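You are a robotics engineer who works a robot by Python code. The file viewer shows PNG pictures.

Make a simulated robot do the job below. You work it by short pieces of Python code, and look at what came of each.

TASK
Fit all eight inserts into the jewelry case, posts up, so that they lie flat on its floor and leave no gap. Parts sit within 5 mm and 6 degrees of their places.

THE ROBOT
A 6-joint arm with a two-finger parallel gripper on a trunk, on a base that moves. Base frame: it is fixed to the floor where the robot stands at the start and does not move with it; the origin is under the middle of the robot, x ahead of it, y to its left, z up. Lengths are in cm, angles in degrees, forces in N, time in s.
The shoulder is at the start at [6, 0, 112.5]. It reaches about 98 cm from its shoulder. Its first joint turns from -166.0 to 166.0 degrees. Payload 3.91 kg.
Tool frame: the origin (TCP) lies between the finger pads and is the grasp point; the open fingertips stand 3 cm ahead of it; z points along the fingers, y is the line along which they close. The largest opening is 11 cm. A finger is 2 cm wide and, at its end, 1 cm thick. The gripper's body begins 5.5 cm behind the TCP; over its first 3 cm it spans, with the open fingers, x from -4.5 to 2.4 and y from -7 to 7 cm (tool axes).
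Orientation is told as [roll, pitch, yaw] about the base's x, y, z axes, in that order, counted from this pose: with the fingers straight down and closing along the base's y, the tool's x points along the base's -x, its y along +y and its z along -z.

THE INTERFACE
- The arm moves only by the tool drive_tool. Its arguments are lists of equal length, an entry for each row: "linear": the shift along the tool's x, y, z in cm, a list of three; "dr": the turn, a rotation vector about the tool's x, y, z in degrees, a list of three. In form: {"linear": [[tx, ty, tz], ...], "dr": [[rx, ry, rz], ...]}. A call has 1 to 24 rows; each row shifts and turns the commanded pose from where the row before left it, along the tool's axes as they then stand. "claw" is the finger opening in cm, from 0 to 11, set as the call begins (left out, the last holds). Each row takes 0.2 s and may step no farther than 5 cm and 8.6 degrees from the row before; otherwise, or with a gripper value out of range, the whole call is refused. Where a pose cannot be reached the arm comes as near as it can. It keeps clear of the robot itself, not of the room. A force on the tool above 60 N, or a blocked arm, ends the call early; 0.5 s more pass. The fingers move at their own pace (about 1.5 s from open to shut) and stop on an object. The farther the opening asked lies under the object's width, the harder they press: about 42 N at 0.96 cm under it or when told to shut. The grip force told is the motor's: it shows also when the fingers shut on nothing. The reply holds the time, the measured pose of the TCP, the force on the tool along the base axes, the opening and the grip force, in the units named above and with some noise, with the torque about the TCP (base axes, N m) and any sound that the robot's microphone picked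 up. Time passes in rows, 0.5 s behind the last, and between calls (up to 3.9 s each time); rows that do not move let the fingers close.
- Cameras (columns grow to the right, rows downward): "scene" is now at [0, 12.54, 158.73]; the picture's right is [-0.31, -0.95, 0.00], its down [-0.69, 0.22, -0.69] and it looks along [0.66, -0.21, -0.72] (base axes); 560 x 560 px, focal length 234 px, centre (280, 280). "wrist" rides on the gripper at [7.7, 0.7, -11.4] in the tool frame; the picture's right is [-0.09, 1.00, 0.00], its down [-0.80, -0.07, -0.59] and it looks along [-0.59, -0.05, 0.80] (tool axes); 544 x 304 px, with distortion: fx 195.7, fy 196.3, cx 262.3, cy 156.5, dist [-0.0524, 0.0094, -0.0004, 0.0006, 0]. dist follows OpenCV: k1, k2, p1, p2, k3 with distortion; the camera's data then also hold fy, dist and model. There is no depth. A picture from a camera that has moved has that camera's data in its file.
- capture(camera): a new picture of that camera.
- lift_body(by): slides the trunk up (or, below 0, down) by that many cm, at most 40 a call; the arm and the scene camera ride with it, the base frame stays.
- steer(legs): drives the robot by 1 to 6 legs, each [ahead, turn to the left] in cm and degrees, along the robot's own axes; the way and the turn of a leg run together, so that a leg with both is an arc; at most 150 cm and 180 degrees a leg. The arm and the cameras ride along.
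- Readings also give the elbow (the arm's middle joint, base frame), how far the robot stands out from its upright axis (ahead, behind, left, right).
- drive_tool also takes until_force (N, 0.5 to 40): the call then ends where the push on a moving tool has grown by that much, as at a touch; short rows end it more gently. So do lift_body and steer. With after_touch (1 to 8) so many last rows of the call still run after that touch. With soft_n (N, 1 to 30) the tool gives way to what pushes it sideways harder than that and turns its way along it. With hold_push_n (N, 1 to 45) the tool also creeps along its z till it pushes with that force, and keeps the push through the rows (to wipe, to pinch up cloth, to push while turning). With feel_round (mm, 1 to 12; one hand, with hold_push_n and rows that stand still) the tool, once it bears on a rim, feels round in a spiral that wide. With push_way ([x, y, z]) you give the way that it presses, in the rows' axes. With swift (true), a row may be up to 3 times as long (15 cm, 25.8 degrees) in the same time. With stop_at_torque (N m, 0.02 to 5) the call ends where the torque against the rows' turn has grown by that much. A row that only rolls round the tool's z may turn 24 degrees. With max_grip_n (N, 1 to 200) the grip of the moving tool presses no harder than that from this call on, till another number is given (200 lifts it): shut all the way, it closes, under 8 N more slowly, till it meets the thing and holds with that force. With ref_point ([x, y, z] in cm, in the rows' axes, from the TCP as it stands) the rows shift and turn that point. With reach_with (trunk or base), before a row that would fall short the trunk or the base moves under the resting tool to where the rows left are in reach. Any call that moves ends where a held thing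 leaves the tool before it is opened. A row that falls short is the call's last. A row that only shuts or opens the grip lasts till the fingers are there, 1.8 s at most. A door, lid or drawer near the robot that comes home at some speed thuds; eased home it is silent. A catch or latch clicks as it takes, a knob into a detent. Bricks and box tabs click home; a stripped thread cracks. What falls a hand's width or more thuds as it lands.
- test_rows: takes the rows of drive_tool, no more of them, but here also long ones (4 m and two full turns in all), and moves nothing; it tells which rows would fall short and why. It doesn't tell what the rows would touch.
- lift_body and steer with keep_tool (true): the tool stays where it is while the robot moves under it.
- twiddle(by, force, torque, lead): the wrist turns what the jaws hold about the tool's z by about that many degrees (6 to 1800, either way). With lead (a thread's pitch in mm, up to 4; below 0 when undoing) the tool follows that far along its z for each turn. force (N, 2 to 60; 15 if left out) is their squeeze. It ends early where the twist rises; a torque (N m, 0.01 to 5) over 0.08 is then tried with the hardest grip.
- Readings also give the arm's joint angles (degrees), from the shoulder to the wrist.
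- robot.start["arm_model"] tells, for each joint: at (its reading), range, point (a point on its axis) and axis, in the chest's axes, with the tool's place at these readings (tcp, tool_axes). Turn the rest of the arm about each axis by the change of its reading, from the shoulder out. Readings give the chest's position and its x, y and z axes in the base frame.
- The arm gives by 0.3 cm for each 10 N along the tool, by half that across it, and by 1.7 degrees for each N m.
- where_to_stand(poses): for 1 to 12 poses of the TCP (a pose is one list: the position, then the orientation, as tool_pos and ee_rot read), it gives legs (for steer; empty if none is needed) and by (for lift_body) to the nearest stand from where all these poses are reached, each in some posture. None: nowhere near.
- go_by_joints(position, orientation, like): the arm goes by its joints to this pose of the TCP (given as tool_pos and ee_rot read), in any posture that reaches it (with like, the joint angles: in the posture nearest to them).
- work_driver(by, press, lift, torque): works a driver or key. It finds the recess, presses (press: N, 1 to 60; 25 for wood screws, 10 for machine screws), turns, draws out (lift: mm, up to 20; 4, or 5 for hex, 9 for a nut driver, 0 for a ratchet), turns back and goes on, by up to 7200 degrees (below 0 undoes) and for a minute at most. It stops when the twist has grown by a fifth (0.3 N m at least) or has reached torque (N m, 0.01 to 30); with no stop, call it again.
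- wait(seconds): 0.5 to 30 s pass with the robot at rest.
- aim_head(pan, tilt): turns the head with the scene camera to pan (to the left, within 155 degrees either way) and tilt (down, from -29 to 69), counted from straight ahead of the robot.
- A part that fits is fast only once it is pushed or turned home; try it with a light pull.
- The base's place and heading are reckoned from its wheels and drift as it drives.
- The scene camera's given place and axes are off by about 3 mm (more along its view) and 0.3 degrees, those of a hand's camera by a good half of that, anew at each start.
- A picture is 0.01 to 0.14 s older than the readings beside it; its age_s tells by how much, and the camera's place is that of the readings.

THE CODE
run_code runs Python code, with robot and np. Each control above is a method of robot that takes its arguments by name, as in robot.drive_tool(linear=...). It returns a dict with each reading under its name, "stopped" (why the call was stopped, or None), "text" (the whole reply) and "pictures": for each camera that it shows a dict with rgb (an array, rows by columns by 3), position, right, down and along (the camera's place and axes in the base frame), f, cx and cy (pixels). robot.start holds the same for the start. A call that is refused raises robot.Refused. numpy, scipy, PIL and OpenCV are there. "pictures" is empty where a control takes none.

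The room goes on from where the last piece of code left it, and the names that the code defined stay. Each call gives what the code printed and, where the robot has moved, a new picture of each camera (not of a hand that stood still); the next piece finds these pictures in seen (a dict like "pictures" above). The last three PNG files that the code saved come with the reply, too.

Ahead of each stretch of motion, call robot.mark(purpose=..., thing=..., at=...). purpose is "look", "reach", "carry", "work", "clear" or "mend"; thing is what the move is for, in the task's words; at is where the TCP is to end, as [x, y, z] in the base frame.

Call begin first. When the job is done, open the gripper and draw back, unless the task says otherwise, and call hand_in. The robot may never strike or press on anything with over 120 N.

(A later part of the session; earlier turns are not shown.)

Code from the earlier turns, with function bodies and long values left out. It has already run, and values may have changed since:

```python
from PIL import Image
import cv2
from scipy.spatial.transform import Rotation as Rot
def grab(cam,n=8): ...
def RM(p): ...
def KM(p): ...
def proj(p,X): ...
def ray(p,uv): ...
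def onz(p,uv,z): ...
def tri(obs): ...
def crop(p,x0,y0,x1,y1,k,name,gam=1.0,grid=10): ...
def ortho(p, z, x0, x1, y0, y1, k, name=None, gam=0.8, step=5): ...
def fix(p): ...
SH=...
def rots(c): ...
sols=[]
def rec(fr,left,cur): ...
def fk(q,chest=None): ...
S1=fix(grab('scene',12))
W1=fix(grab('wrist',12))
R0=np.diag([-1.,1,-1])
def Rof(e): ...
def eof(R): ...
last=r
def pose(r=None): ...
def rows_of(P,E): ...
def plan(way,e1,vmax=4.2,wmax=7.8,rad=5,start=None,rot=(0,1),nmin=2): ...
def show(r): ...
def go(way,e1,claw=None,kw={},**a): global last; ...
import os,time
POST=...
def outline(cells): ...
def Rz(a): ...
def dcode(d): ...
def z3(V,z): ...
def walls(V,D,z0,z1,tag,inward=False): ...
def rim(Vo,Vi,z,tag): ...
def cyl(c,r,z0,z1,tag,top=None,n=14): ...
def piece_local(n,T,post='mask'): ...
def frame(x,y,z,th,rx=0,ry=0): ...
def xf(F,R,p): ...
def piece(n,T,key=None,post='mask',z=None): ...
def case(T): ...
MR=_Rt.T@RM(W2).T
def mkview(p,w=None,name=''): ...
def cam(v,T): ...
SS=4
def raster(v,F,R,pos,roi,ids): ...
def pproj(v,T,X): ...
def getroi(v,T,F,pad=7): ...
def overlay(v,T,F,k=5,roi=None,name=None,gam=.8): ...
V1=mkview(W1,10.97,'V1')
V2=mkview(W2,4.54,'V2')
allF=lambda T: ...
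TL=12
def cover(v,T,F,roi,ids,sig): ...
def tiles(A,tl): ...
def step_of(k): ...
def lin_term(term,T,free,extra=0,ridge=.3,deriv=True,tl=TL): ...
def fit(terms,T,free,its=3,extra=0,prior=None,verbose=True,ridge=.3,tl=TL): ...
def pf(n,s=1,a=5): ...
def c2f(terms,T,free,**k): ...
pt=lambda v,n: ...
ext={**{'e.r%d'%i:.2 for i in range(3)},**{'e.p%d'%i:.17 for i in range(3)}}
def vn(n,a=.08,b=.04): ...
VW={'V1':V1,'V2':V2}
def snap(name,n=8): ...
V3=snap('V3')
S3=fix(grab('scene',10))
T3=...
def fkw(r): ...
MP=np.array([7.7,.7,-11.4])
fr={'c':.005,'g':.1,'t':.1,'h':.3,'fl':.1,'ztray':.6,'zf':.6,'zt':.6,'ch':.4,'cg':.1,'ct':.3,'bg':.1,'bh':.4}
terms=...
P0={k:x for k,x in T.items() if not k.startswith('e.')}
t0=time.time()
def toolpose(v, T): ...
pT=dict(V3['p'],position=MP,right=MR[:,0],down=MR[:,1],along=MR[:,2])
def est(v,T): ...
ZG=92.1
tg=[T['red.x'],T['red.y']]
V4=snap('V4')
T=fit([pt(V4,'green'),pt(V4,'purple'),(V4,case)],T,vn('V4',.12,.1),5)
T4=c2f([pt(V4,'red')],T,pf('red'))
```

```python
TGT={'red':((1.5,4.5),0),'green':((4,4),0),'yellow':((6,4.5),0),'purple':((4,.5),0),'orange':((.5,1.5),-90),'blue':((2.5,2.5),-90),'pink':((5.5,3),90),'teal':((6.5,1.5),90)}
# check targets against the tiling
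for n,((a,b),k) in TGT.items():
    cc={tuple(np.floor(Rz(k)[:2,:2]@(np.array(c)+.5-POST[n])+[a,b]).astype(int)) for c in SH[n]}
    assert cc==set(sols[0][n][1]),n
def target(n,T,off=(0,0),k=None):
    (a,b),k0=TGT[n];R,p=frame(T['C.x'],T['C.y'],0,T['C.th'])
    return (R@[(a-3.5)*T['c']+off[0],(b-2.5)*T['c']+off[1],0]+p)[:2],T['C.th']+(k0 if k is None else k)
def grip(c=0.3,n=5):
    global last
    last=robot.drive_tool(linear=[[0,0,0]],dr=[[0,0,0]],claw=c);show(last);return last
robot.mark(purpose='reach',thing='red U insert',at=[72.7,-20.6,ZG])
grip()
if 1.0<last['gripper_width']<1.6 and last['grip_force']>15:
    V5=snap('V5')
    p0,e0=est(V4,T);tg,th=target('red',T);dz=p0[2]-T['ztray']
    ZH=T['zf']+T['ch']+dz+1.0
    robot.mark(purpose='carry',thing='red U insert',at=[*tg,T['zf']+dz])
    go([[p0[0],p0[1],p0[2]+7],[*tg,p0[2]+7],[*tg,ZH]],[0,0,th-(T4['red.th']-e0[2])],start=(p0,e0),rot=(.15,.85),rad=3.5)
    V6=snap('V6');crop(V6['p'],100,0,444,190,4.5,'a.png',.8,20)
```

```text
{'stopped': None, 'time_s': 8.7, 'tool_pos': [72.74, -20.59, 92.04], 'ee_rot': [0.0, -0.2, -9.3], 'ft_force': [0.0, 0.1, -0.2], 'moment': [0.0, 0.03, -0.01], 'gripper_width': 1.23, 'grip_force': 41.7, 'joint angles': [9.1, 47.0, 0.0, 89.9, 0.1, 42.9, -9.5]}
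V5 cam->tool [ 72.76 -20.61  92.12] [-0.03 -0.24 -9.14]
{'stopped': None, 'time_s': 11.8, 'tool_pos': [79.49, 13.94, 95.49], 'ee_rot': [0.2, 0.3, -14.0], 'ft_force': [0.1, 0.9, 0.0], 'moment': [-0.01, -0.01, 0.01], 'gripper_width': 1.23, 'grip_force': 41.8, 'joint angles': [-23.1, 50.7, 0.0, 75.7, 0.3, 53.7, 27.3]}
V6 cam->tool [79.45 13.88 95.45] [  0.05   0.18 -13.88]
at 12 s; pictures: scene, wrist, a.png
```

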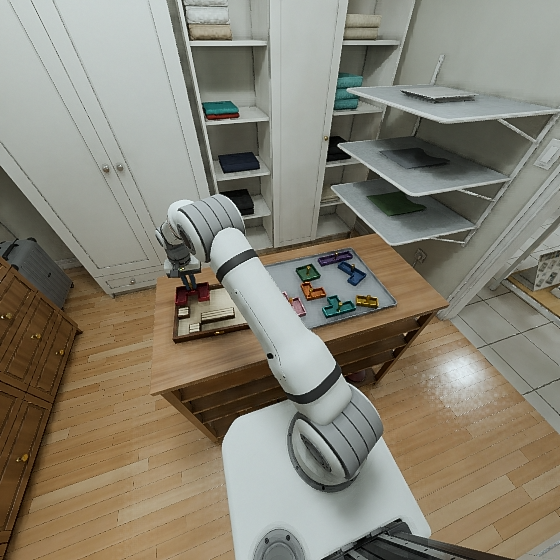

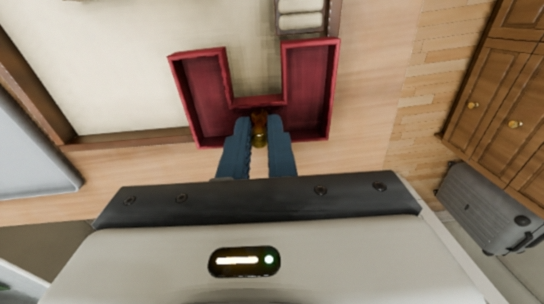

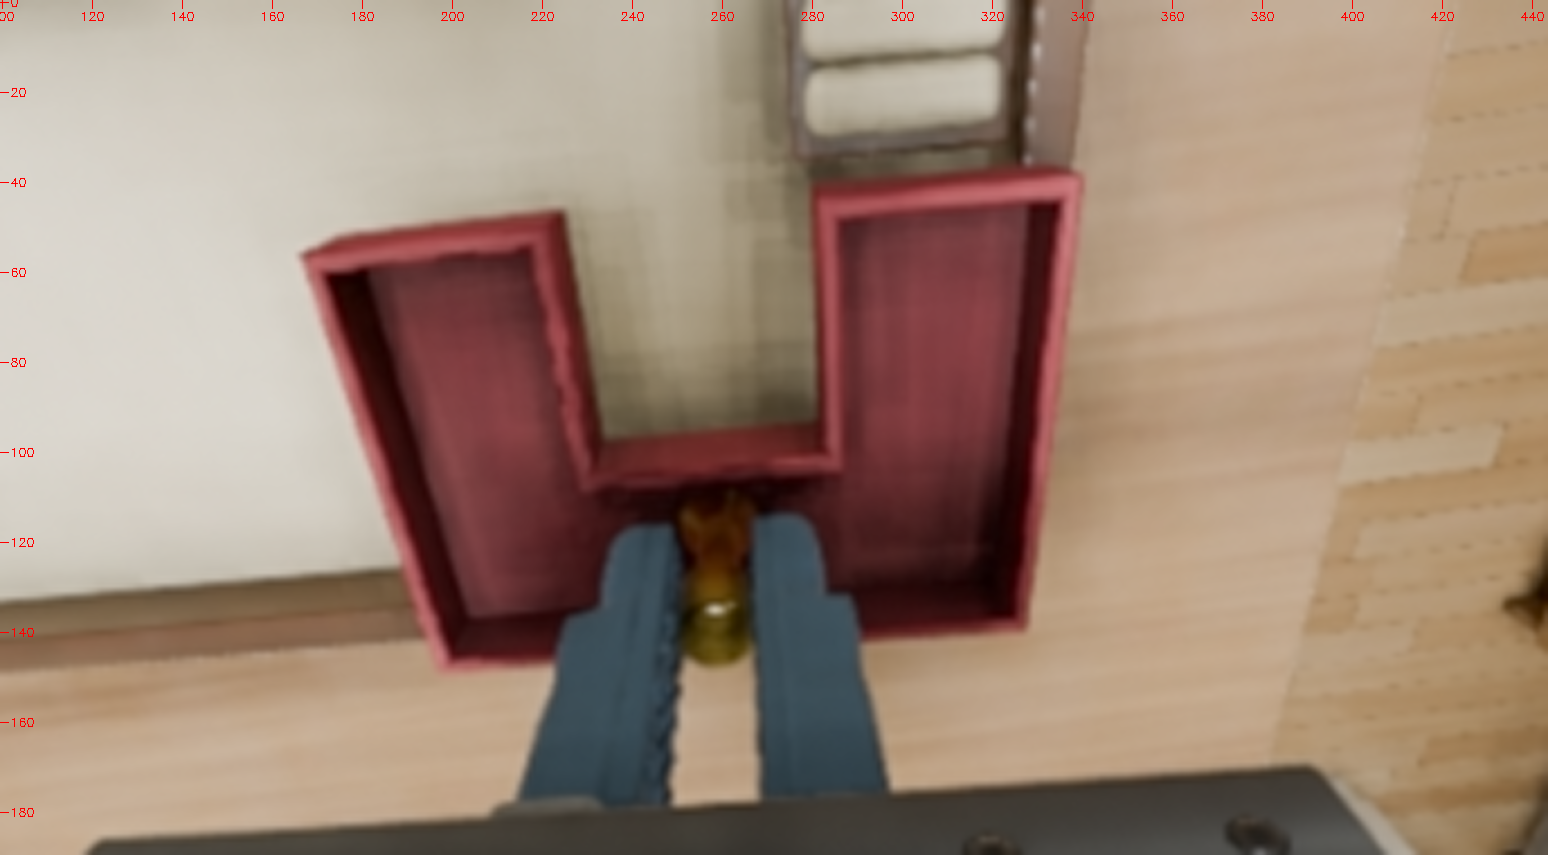

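```python
def fingermask(v):
    w=v['w'];ok=np.ones(v['ok'].shape,np.uint8)
    cv2.fillPoly(ok,[np.array([(0,304),(88,224),(117,183),(394,166),(426,204),(426,212),(502,304)])],0)
    dR=Rot.from_rotvec([.06,0,-.14],degrees=True).as_matrix();M=MR@dR
    pT=dict(v['p'],position=MP+MR@[.19,-.05,.07],right=M[:,0],down=M[:,1],along=M[:,2]);pT.pop('dist')
    hm=np.zeros_like(ok)
    for sg in(-1,1):
        for sec in([(3.,1.,1.05),(0,1.,1.1)],[(.7,1.05,1.75),(-5.5,1.1,1.95)]):
            Pq=np.array([[x,sg*(w/2+y),z] for z,xx,yy in sec for x in(-xx,xx) for y in(0,yy)])
            cv2.fillConvexPoly(hm,cv2.convexHull(proj(pT,Pq).round().astype(np.int32)),1)
    ok[cv2.dilate(hm,cv2.getStructuringElement(cv2.MORPH_ELLIPSE,(5,5)))>0]=0
    ok[:2]=0;ok[:,:2]=0;ok[:,-2:]=0;v['ok']=ok
for k in('V3','V4','V5','V6'): fingermask(VW[k])
def snap(name,n=8):
    v=mkview(fix(grab('wrist',n)),last['gripper_width'],name);v['read']=last;VW[name]=v;fingermask(v);return v
def lin_term(term,T,free,extra=0,ridge=.3,deriv=True,tl=TL):
    v,fn=term[:2];F=fn(T);roi=getroi(v,T,[f for f in F if f[0]!='X'],5+int(2*extra));x0,y0,x1,y1=roi
    if len(term)>2: x0,y0,x1,y1=roi=(max(x0,term[2][0]),max(y0,term[2][1]),min(x1,term[2][2]),min(y1,term[2][3]))
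    if x1-x0<6 or y1-y0<6: return None
    ids={'bg':0,'X':1};sig=np.hypot(v.get('sig',.85),extra);R,pos=cam(v,T)
    ID=raster(v,F,R,pos,roi,ids);H,Wd=y1-y0,x1-x0;nf=len(ids)
    pix=((np.arange(H*SS)//SS)[:,None]*Wd+(np.arange(Wd*SS)//SS)[None]).astype(np.int32)
    A=np.bincount((pix*nf+ID).ravel(),minlength=H*Wd*nf).reshape(H,Wd,nf).astype(np.float32)/SS**2
    A=cv2.GaussianBlur(A,(0,0),sig,borderType=cv2.BORDER_REPLICATE).reshape(H,Wd,nf)
    im=v['im'] if not extra else cv2.GaussianBlur(v['im'],(0,0),extra)
    ok=v['ok'] if not extra else cv2.erode(v['ok'],np.ones((1+2*int(extra),)*2,np.uint8))
    w=ok[y0:y1,x0:x1]*(A[...,1]<.03)*(cv2.dilate((A.max(-1)<.9).astype(np.uint8),np.ones((3,3),np.uint8))>0)
    wt=tiles(w[...,None].astype(np.float32),tl);sel=wt.sum((1,2))>5
    if sel.sum()<2: return None
    wt=wt[sel];At=tiles(A,tl)[sel];It=tiles(im[y0:y1,x0:x1],tl)[sel];w0=wt.copy()
    for it in range(3):
        Aw=At*wt;G=Aw.transpose(0,2,1)@At;b=Aw.transpose(0,2,1)@It
        cm=np.linalg.solve(G.sum(0)+.05*np.eye(nf),b.sum(0)+.05*100);Gi=np.linalg.inv(G+ridge*np.eye(nf,dtype=np.float32)).astype(np.float32)
        col=(Gi@(b+ridge*cm)).astype(np.float32);res=It-At@col;e=np.sqrt((res**2).mean(-1,keepdims=True))
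        sc=max(np.median(e[w0>0]),1.5)
        if it<2: wt=w0/(1+(e/(2.5*sc))**2)
    if not deriv: return sc,int(w0.sum())
    colall=np.zeros((len(sel),256,3),np.float32)+100;colall[:,:nf]=cm;colall[sel,:nf]=col;ntx=-(-Wd//tl)
    J=[];ks=[];Q=np.vstack([q for t,q in F]);Yc=(Q-pos)@R.T
    for k in free:
        if '.' in k and k[0]=='V' and not k.startswith(v['name']+'.'): continue
        T2=dict(T);h=step_of(k);T2[k]=T.get(k,0)+h;F2=fn(T2);R2,p2=cam(v,T2)
        if np.abs((np.vstack([q for t,q in F2])-p2)@R2.T-Yc).max()<1e-7: continue
        T3=dict(T);T3[k]=T.get(k,0)-h
        Ia=raster(v,F2,R2,p2,roi,ids);Ib=raster(v,fn(T3),*cam(v,T3),roi,ids)
        i=np.flatnonzero(Ia!=Ib);px=pix.ravel()[i];ti=(px//Wd//tl)*ntx+(px%Wd)//tl
        dc=colall[ti,Ia.ravel()[i]]-colall[ti,Ib.ravel()[i]]
        d=np.stack([np.bincount(px,dc[:,c],H*Wd) for c in range(3)],-1).reshape(H,Wd,3).astype(np.float32)/(SS**2*2*h)
        J.append(tiles(cv2.GaussianBlur(d,(0,0),sig),tl)[sel]);ks.append(k)
    if not J: return None
    sw=np.sqrt(wt);Jp=np.stack([((d-At@(Gi@(Aw.transpose(0,2,1)@d)))*sw).ravel() for d in J],1).astype(float);Jr=np.stack([(d*sw).ravel() for d in J],1).astype(float)
    s2=sc**2*25;Hm=(Jr.T@Jp)/s2
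    return ks,(Hm+Hm.T)/2,Jr.T@(res*sw).ravel()/s2,sc
def heldpose(v,T,k):
    p,Rt=toolpose(v,T);Rg=Rt@R0
    Rl,pl=frame(T[k+'.x'],T[k+'.y'],T[k+'.z'],T[k+'.th'],T.get(k+'.rx',0),T.get(k+'.ry',0))
    return Rg@Rl,p+Rg@pl
def held(n,v,T,k=None): return xf(piece_local(n,T),*heldpose(v,T,k or 'H'+n))
def sethold(n,v,T,k=None):
    p,Rt=toolpose(v,T);Rg=Rt@R0;Rw,pw=frame(T[n+'.x'],T[n+'.y'],T['ztray'],T[n+'.th'])
    pl=Rg.T@(pw-p);e=Rot.from_matrix(Rg.T@Rw@Rz(90)).as_euler('zxy',degrees=True);k=k or 'H'+n
    T=dict(T);T.update({k+'.x':pl[0],k+'.y':pl[1],k+'.z':pl[2],k+'.th':e[0],k+'.rx':e[1],k+'.ry':e[2]});return T
def hf(k,s=.2,z=.1,a=2,t=.5): return {k+'.x':s,k+'.y':s,k+'.z':z,k+'.th':a,k+'.rx':t,k+'.ry':t}
def relcase(n,v,T,k=None):
    R,p=heldpose(v,T,'H'+n);Rc,pc=frame(T['C.x'],T['C.y'],T['zf'],T['C.th']);(a,b),k0=TGT[n]
    d=Rc.T@(p-pc)-[(a-3.5)*T['c'],(b-2.5)*T['c'],0];e=Rot.from_matrix(Rc.T@R@Rz(-(k0 if k is None else k))).as_euler('zxy',degrees=True)
    return d,e
t0=time.time()
T=sethold('red',V4,T4);print({k:round(x,3) for k,x in T.items() if k.startswith('Hred')})
for k in vn('V4'): T[k.replace('V4','V5')]=T[k]
T5=fit([(V5,lambda T:held('red',V5,T))],T,hf('Hred',.3,.3,2,1),6)
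T6=fit([(V6,lambda T:held('red',V6,T))],T5,hf('Hred',.3,.3,2,1),6)
f6=lambda T:held('red',V6,T)+case(T)
T6=c2f([(V6,f6)],T6,vn('V6',.15,.1))
print(relcase('red',V6,T6),est(V6,T6),time.time()-t0)
overlay(V6,T6,f6(T6),4,(0,0,400,190),'a.png');
```

```text
{'Hred.x': np.float64(0.05), 'Hred.y': np.float64(-0.105), 'Hred.z': np.float64(-5.532), 'Hred.th': np.float64(-0.233), 'Hred.rx': np.float64(0.152), 'Hred.ry': np.float64(0.306)}
5 [3.4] Hred.x=0.024±0.00 Hred.y=-0.030±0.00 Hred.z=-5.492±0.00 Hred.th=-0.075±0.02 Hred.rx=-0.153±0.06 Hred.ry=-0.459±0.05 | last step 0.11
4 [3.3] Hred.x=0.013±0.00 Hred.y=-0.015±0.00 Hred.z=-5.526±0.00 Hred.th=0.093±0.02 Hred.rx=0.205±0.06 Hred.ry=0.016±0.06 | last step 0.08
4 [3.4] V6.r0=-0.528±0.03 V6.r1=1.146±0.03 V6.r2=0.101±0.02 V6.p0=-0.169±0.01 V6.p1=-0.047±0.01 V6.p2=-0.067±0.01 | last step 0.11
(array([5.54402928e-02, 1.58232614e-03, 3.21984638e+00]), array([1.08800184, 0.4031673 , 1.18818353])) (array([79.51504369, 13.97161762, 95.54222229]), array([  0.97621331,  -0.43968563, -13.28959336])) 5.907339334487915
at 12 s; pictures: a.png
```

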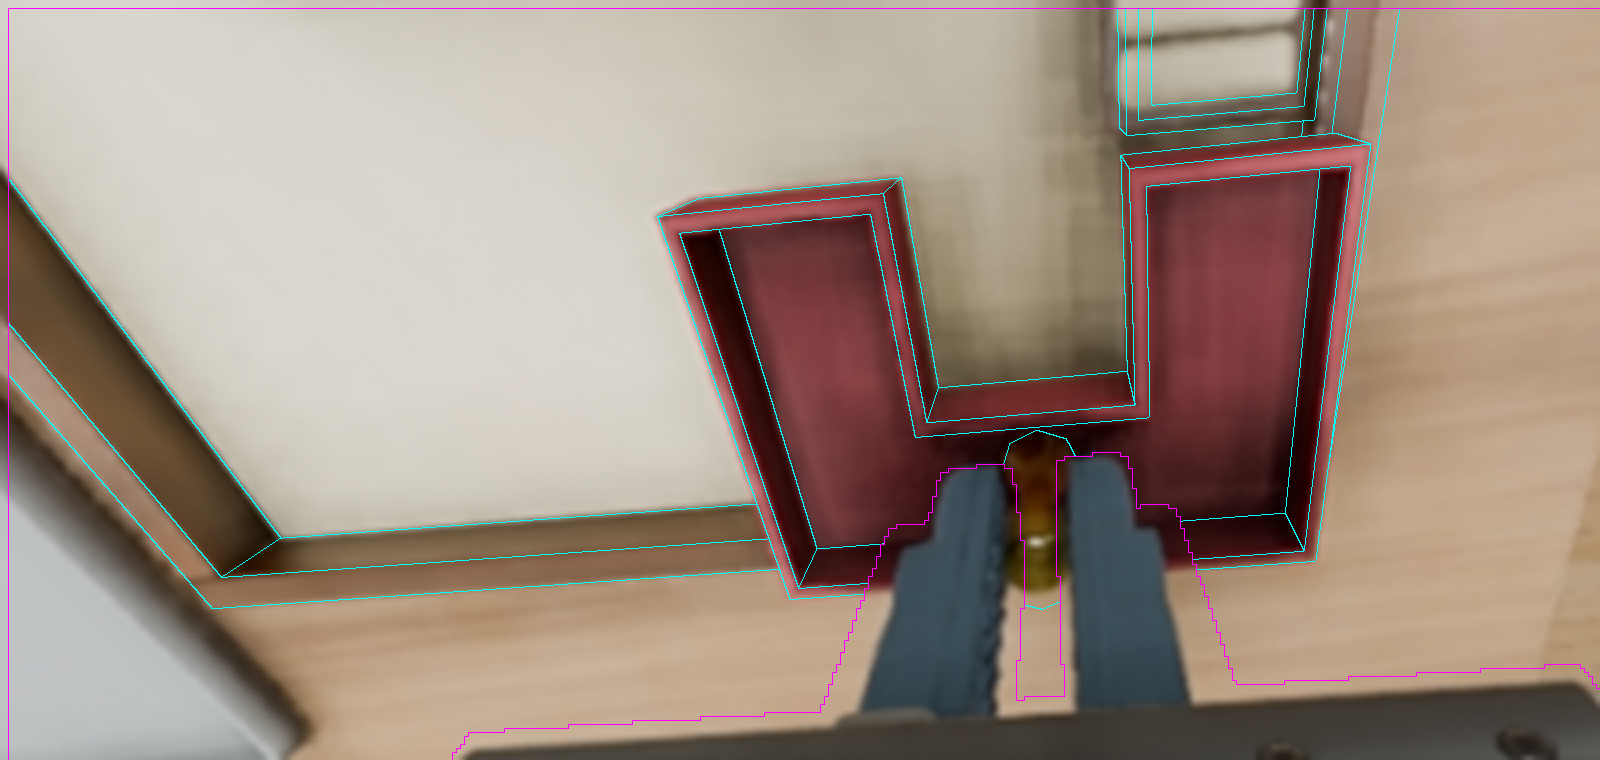

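```python
T6={k:x for k,x in T6.items() if not k.startswith('V6')}
overlay(V6,T6,f6(T6),4,(0,0,400,190),'a.png')
T6b=fit([(V6,f6)],T6,vn('V6',.15,.1),8)
print(relcase('red',V6,T6b),est(V6,T6b))
overlay(V6,T6b,f6(T6b),4,(0,0,400,190),'b.png');crop(V6['p'],255,0,355,60,14,'c.png',.7);
```

```text
8 [3.1] V6.r0=-0.727±0.06 V6.r1=0.562±0.04 V6.r2=0.051±0.03 V6.p0=-0.290±0.02 V6.p1=-0.069±0.02 V6.p2=-0.171±0.02 | last step 0.73
(array([ 0.36179978, -0.04485559,  3.31700269]), array([0.78162484, 0.56480176, 0.67353345])) (array([79.39182567, 13.73814303, 95.63970741]), array([  0.46190815,  -0.58885611, -13.59393203]))
at 12 s; pictures: a.png, b.png, c.png
```

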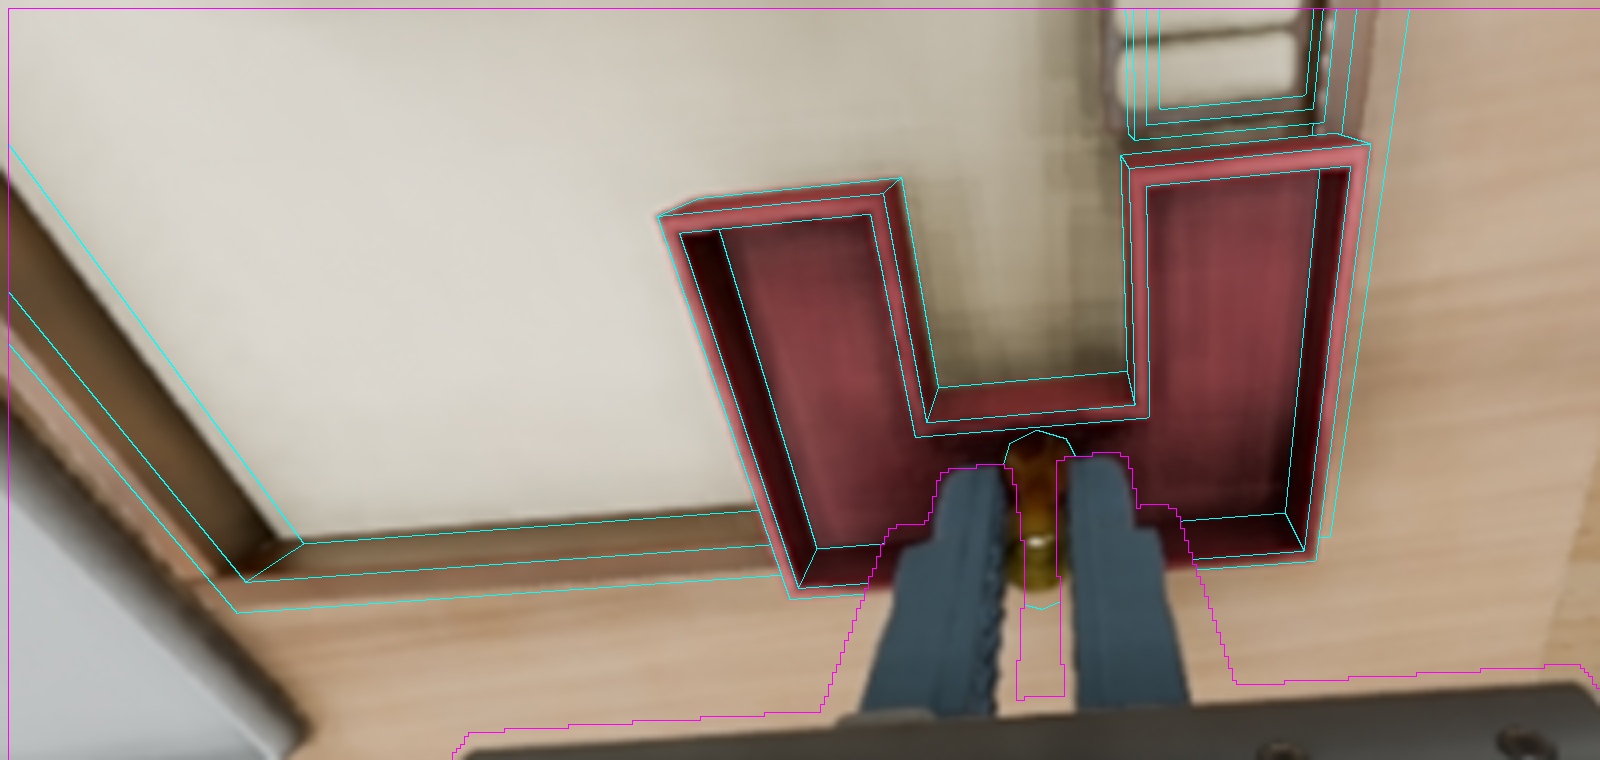

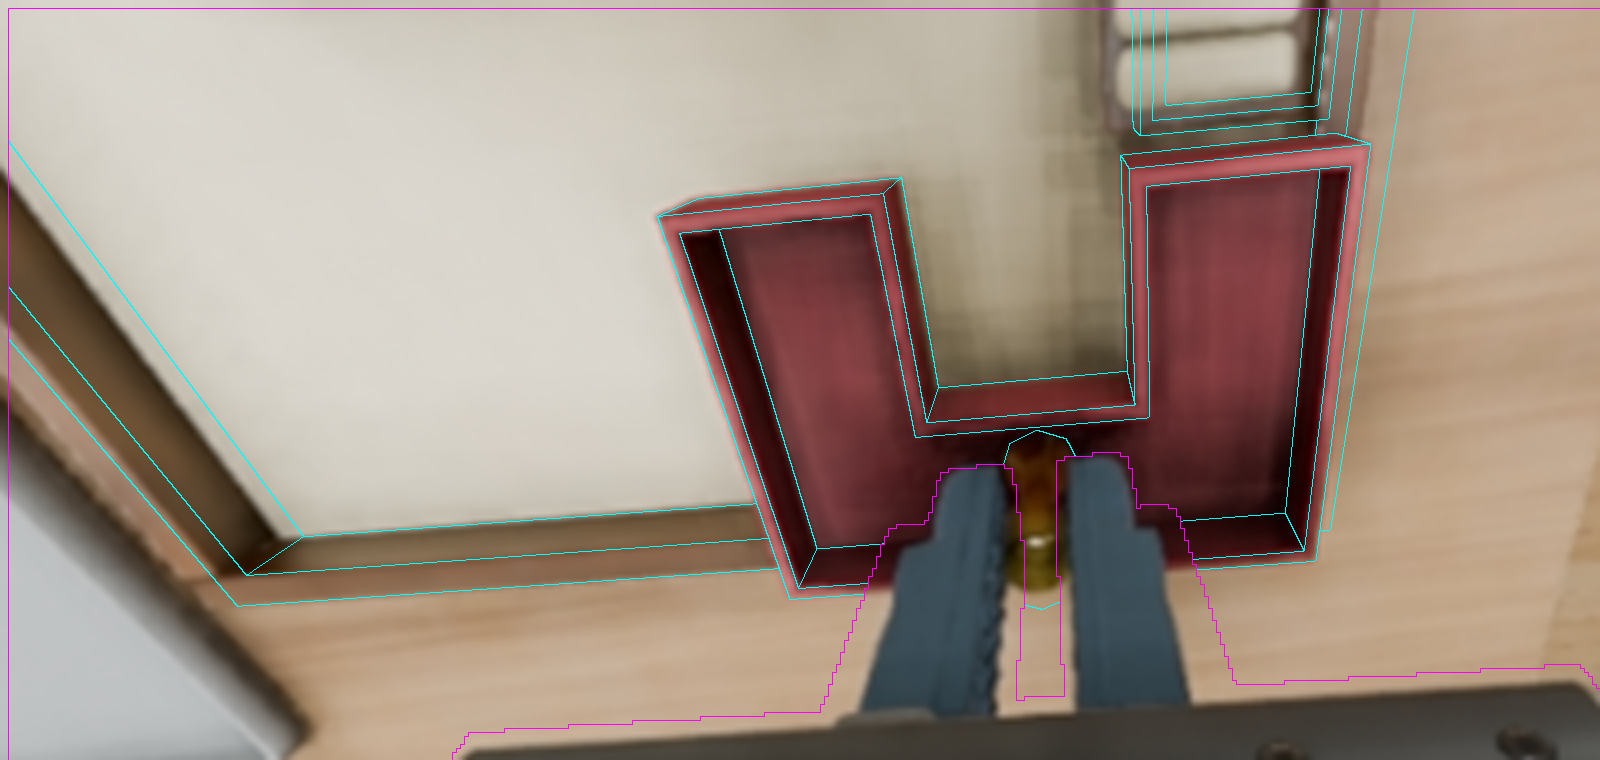

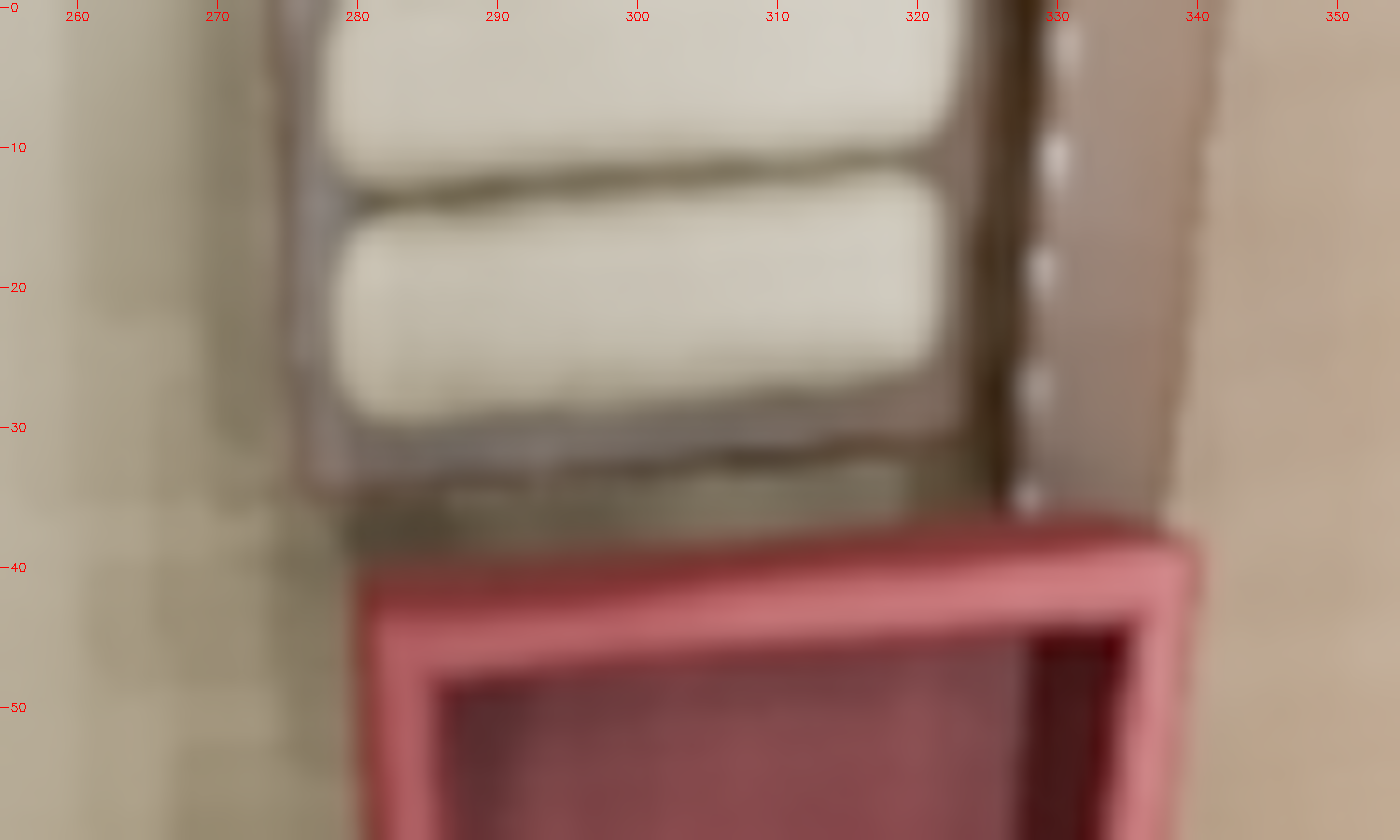

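```python
print(last['text'])
S6=fix(grab('scene',10));VS6=mkview(S6,None,'VS6');VS6['ext']='s';VS6['sig']=.55
print(S3['position'],S3['along'],S6['position'],S6['along'])
for nm,(x0,y0,x1,y1) in dict(casefront=(165,325,265,350),wardrobe=(80,140,140,200),shelf=(330,70,420,110),tablecorner=(140,370,200,410),yellow=(340,285,400,320),towel=(195,90,245,130)).items():
    out=[]
    for A_ in(S1,S3):
        a=A_['rgb'][y0:y1,x0:x1].mean(-1).astype(np.float32);b=S6['rgb'][y0:y1,x0:x1].mean(-1).astype(np.float32)
        try: out.append(cv2.findTransformECC(a,b,np.eye(2,3,dtype=np.float32),cv2.MOTION_TRANSLATION,(3,100,1e-6),None,3)[1][:,2].round(2))
        except Exception as e: out.append(None)
    print(nm,out)
a=ortho(V4['p'],88.8,66,92,-20,25,25);b=ortho(V6['p'],88.8,66,92,-20,25,25)
Image.fromarray(np.vstack([a,b])).save('a.png')
Image.fromarray(np.vstack([crop(S3,160,240,400,350,6,None),crop(S6,160,240,400,350,6,None)])).save('b.png')
```

```text
time_s: 11.8
tool_pos: [79.49, 13.94, 95.49]
ee_rot: [0.2, 0.3, -14.0]
ft_force: [0.1, 0.9, 0.0]
moment: [-0.01, -0.01, 0.01]
gripper_width: 1.23
grip_force: 41.8
joint angles: [-23.1, 50.7, 0.0, 75.7, 0.3, 53.7, 27.3]
elbow: [48.3, 6.26, 134.87]
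joints allow a turn about the tool's z of: [140.0, -200.0]
trunk travel left (down, up): [-55.0, 6.0]
robot x, y, heading: [10.13, -0.46, -9.5]
stands out: [71.8, 26.0, 31.5, 26.3]
chest position: [10.12, -0.29, 112.52]
chest axes: [[0.9859, -0.1671, -0.0002], [0.1671, 0.9859, 0.0], [0.0002, 0.0, 1.0]]
head pan, tilt: [-17.9, 46.2]
[ 12.18  12.01 158.73] [ 0.6138 -0.3194 -0.722 ] [ 12.18  12.   158.73] [ 0.6137 -0.3193 -0.722 ]
casefront [array([-0.34,  0.16], dtype=float32), array([-0.42,  0.16], dtype=float32)]
wardrobe [array([-0.16, -0.19], dtype=float32), array([-0.12, -0.06], dtype=float32)]
shelf [array([-0.05, -0.01], dtype=float32), array([-0.02, -0.11], dtype=float32)]
tablecorner [array([0.03, 0.  ], dtype=float32), array([0.01, 0.03], dtype=float32)]
yellow [array([0.17, 0.15], dtype=float32), array([-0.09,  0.02], dtype=float32)]
towel [array([-0.08,  0.  ], dtype=float32), array([-0.04, -0.01], dtype=float32)]
at 12 s; pictures: a.png, b.png
```

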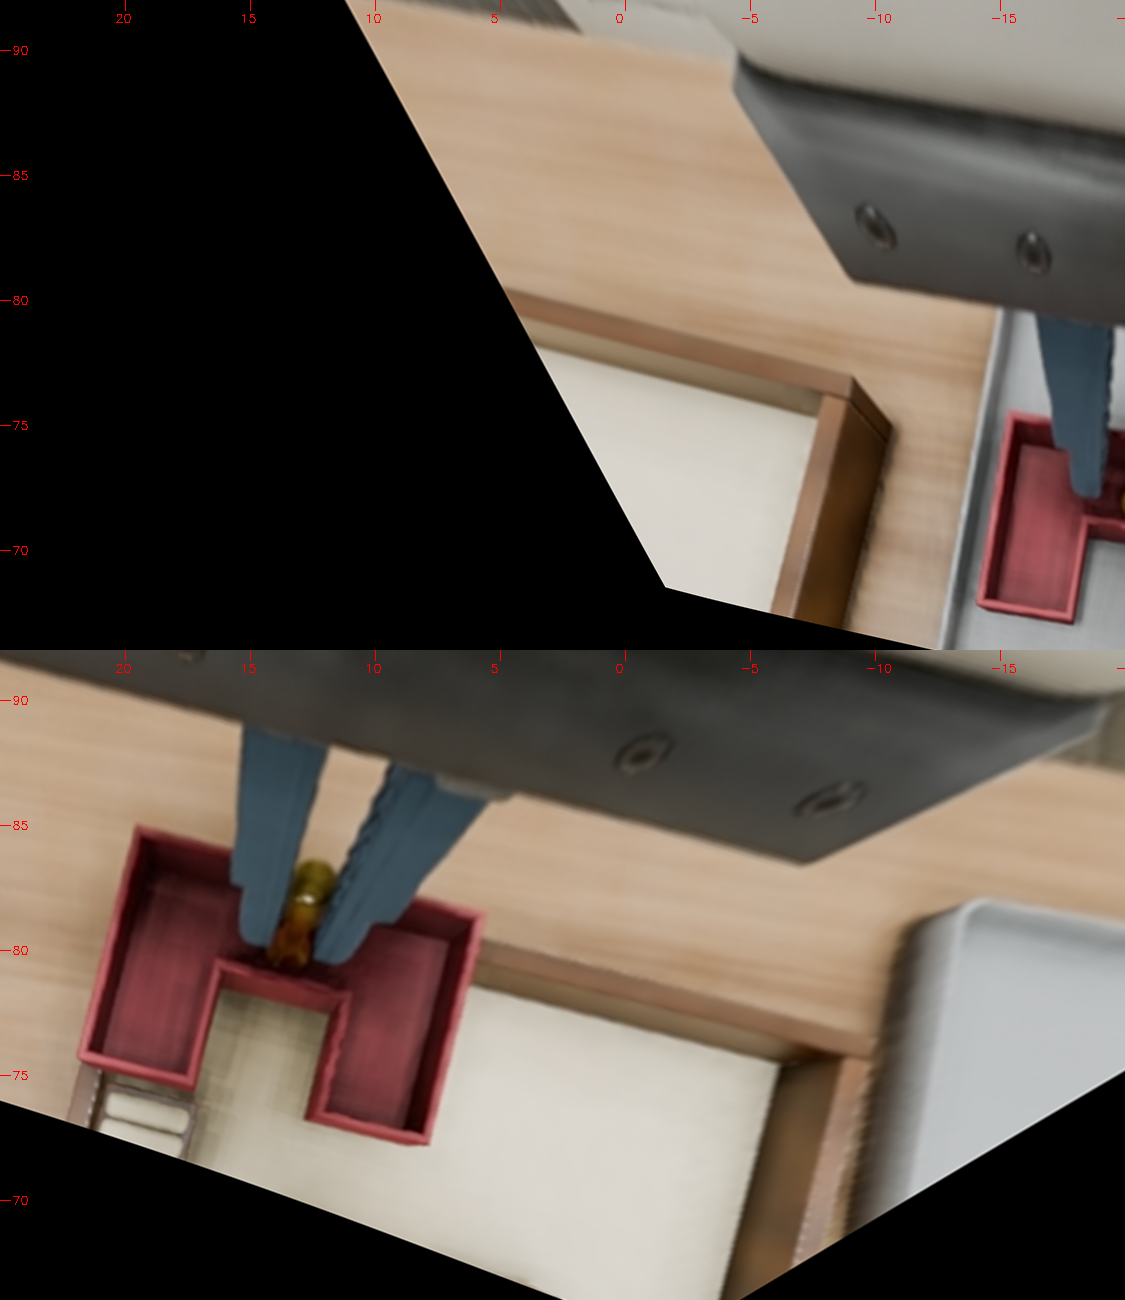

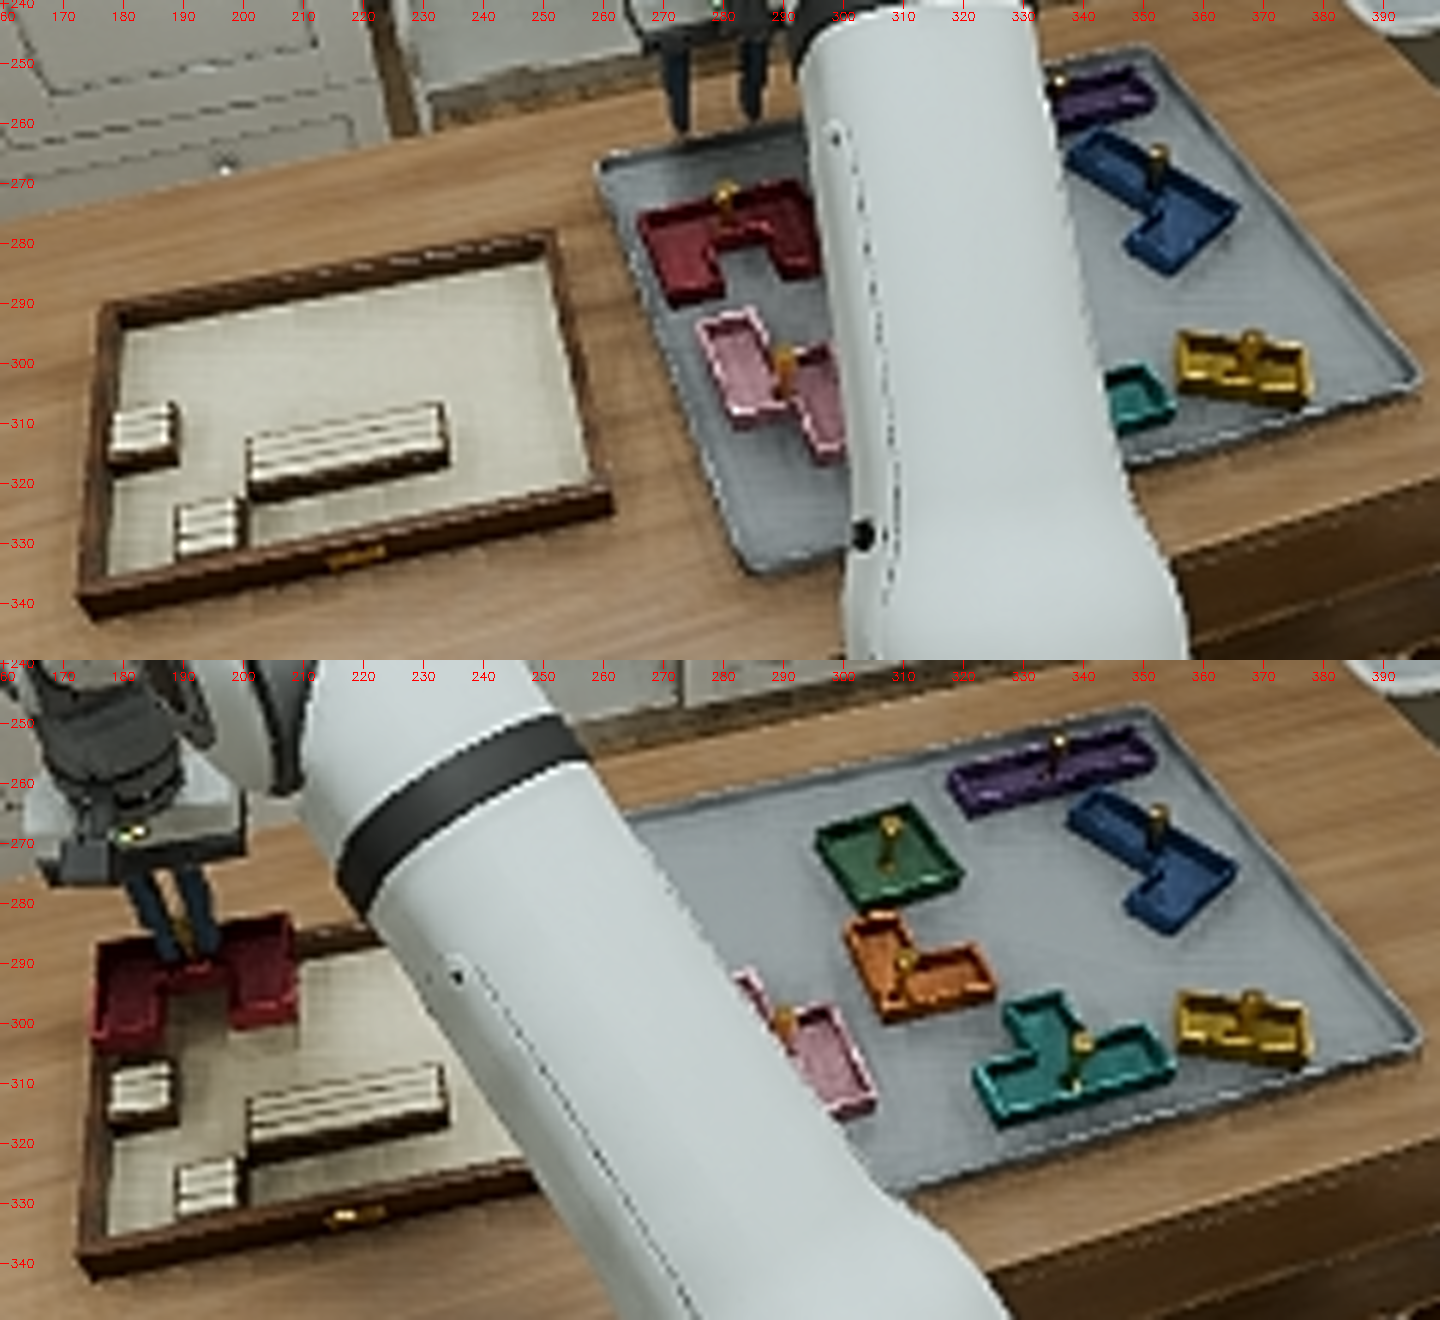

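```python
t0=time.time()
Tb=dict(T6);Tb['V6.p0']=.6
Tb=fit([(V6,f6)],Tb,vn('V6',.15,.3),8)
print(relcase('red',V6,Tb),est(V6,Tb))
overlay(V6,Tb,f6(Tb),4,(0,0,400,190),'a.png')
Tb['red.x'],Tb['red.y'],Tb['red.th']=T['red.x'],T['red.y'],T['red.th']
fr={'c':.1,'g':.1,'t':.1,'h':.3,'fl':.1,'ztray':.6,'zf':.6,'zt':.6,'ch':.4,'cg':.1,'ct':.3,'bg':.1,'bh':.4}
for n in list(SH)+['C']: fr.update(pf(n))
terms=[pt(V2,n) for n in SH if n!='red']+[pt(V1,'yellow'),pt(V1,'teal')]+[pt(V3,n) for n in('red','green','purple')]+[pt(V4,n) for n in('red','green','purple','orange')]+[(v,case) for v in(V1,V2,V3,V4)]+[(V6,f6)]
free={**fr,**ext,**hf('Hred',.3,.3,2,1)}
for k in('V1','V2','V3','V4','V6'): free.update(vn(k,.12,.1))
P0={k:x for k,x in Tb.items() if k[0]!='V' and not k.startswith('e.')}
Tb=fit(terms,Tb,free,8,0,P0);print(time.time()-t0)
for k in('V1','V2','V3','V4','V6'): print(k,VW[k].get('read',{}).get('tool_pos'),VW[k].get('read',{}).get('ee_rot'),*[x.round(2) for x in est(VW[k],Tb)])
print(relcase('red',V6,Tb))
overlay(V6,Tb,f6(Tb),4,(0,0,400,190),'b.png');
```

```text
8 [3.4] V6.r0=-0.183±0.03 V6.r1=0.199±0.03 V6.r2=-0.019±0.02 V6.p0=0.471±0.01 V6.p1=0.065±0.01 V6.p2=0.041±0.01 | last step 0.70
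(array([-0.27070667,  0.08105047,  3.15303534]), array([ 0.61847111, -0.0031861 ,  0.38382677])) (array([79.72988542, 14.33365508, 95.47624148]), array([  0.17901253,  -0.0163757 , -13.75034429]))
8 [3.9, 4.1, 3.9, 3.8, 4.2, 3.7, 4.4, 5.3, 4.9, 4.1, 2.8, 3.3, 3.3, 2.9, 3.6, 3.5, 3.2, 3.1, 2.7, 2.1, 3.2] c=4.012±0.00 g=0.064±0.00 t=0.269±0.00 h=1.975±0.00 fl=0.229±0.01 ztray=86.634±0.01 zf=86.717±0.01 zt=85.867±0.01 ch=2.106±0.00 cg=0.114±0.00 ct=0.949±0.00 bg=0.140±0.00 bh=1.698±0.01 red.x=72.779±0.00 red.y=-20.653±0.01 red.th=-9.599±0.02 green.x=69.539±0.00 green.y=-32.039±0.01 green.th=-5.114±0.02 purple.x=71.814±0.01 purple.y=-48.346±0.01 purple.th=-8.030±0.03 blue.x=61.881±0.01 blue.y=-49.710±0.01 blue.th=16.036±0.08 pink.x=58.259±0.01 pink.y=-17.033±0.01 pink.th=-10.337±0.04 orange.x=58.715±0.00 orange.y=-26.193±0.01 orange.th=-12.566±0.04 teal.x=47.880±0.01 teal.y=-31.936±0.01 teal.th=-9.948±0.09 yellow.x=45.729±0.01 yellow.y=-43.681±0.01 yellow.th=-38.047±0.14 C.x=69.867±0.01 C.y=8.327±0.00 C.th=-14.260±0.01 e.r0=0.046±0.03 e.r1=0.028±0.02 e.r2=-0.057±0.03 e.p0=0.331±0.03 e.p1=-0.054±0.02 e.p2=0.116±0.02 Hred.x=0.037±0.01 Hred.y=0.159±0.03 Hred.z=-5.549±0.02 Hred.th=0.043±0.03 Hred.rx=0.325±0.06 Hred.ry=0.144±0.06 V1.r0=-0.045±0.04 V1.r1=-0.097±0.03 V1.r2=-0.178±0.03 V1.p0=0.023±0.03 V1.p1=-0.043±0.02 V1.p2=0.050±0.02 V2.r0=-0.085±0.03 V2.r1=-0.306±0.03 V2.r2=-0.095±0.03 V2.p0=-0.118±0.03 V2.p1=0.016±0.02 V2.p2=-0.131±0.02 V3.r0=0.134±0.04 V3.r1=0.139±0.03 V3.r2=-0.152±0.03 V3.p0=-0.146±0.03 V3.p1=0.111±0.02 V3.p2=-0.074±0.02 V4.r0=-0.029±0.03 V4.r1=-0.269±0.03 V4.r2=0.045±0.03 V4.p0=-0.041±0.03 V4.p1=0.009±0.02 V4.p2=-0.049±0.02 V6.r0=0.041±0.04 V6.r1=-0.032±0.04 V6.r2=0.116±0.04 V6.p0=0.383±0.03 V6.p1=0.168±0.02 V6.p2=0.182±0.02 | last step 0.45
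69.79304623603821
V1 None None [ 26.72 -43.92 111.3 ] [-0.29 -0.04 -9.49]
V2 None None [ 60.05 -28.92 109.25] [-0.41  0.14 -9.71]
V3 [77.57, -22.16, 95.88] [0.1, 0.0, -10.9] [ 77.49 -22.35  96.11] [ -0.02   0.04 -10.71]
V4 [72.7, -20.57, 92.05] [0.0, -0.2, -9.3] [ 72.68 -20.69  92.18] [-0.19 -0.27 -9.34]
V6 [79.49, 13.94, 95.49] [0.2, 0.3, -14.0] [79.8  14.16 95.39] [  0.09   0.22 -14.  ]
(array([-0.24342405,  0.17972534,  3.1280415 ]), array([ 0.30425561, -0.36209138,  0.4161441 ]))
at 12 s; pictures: a.png, b.png
```

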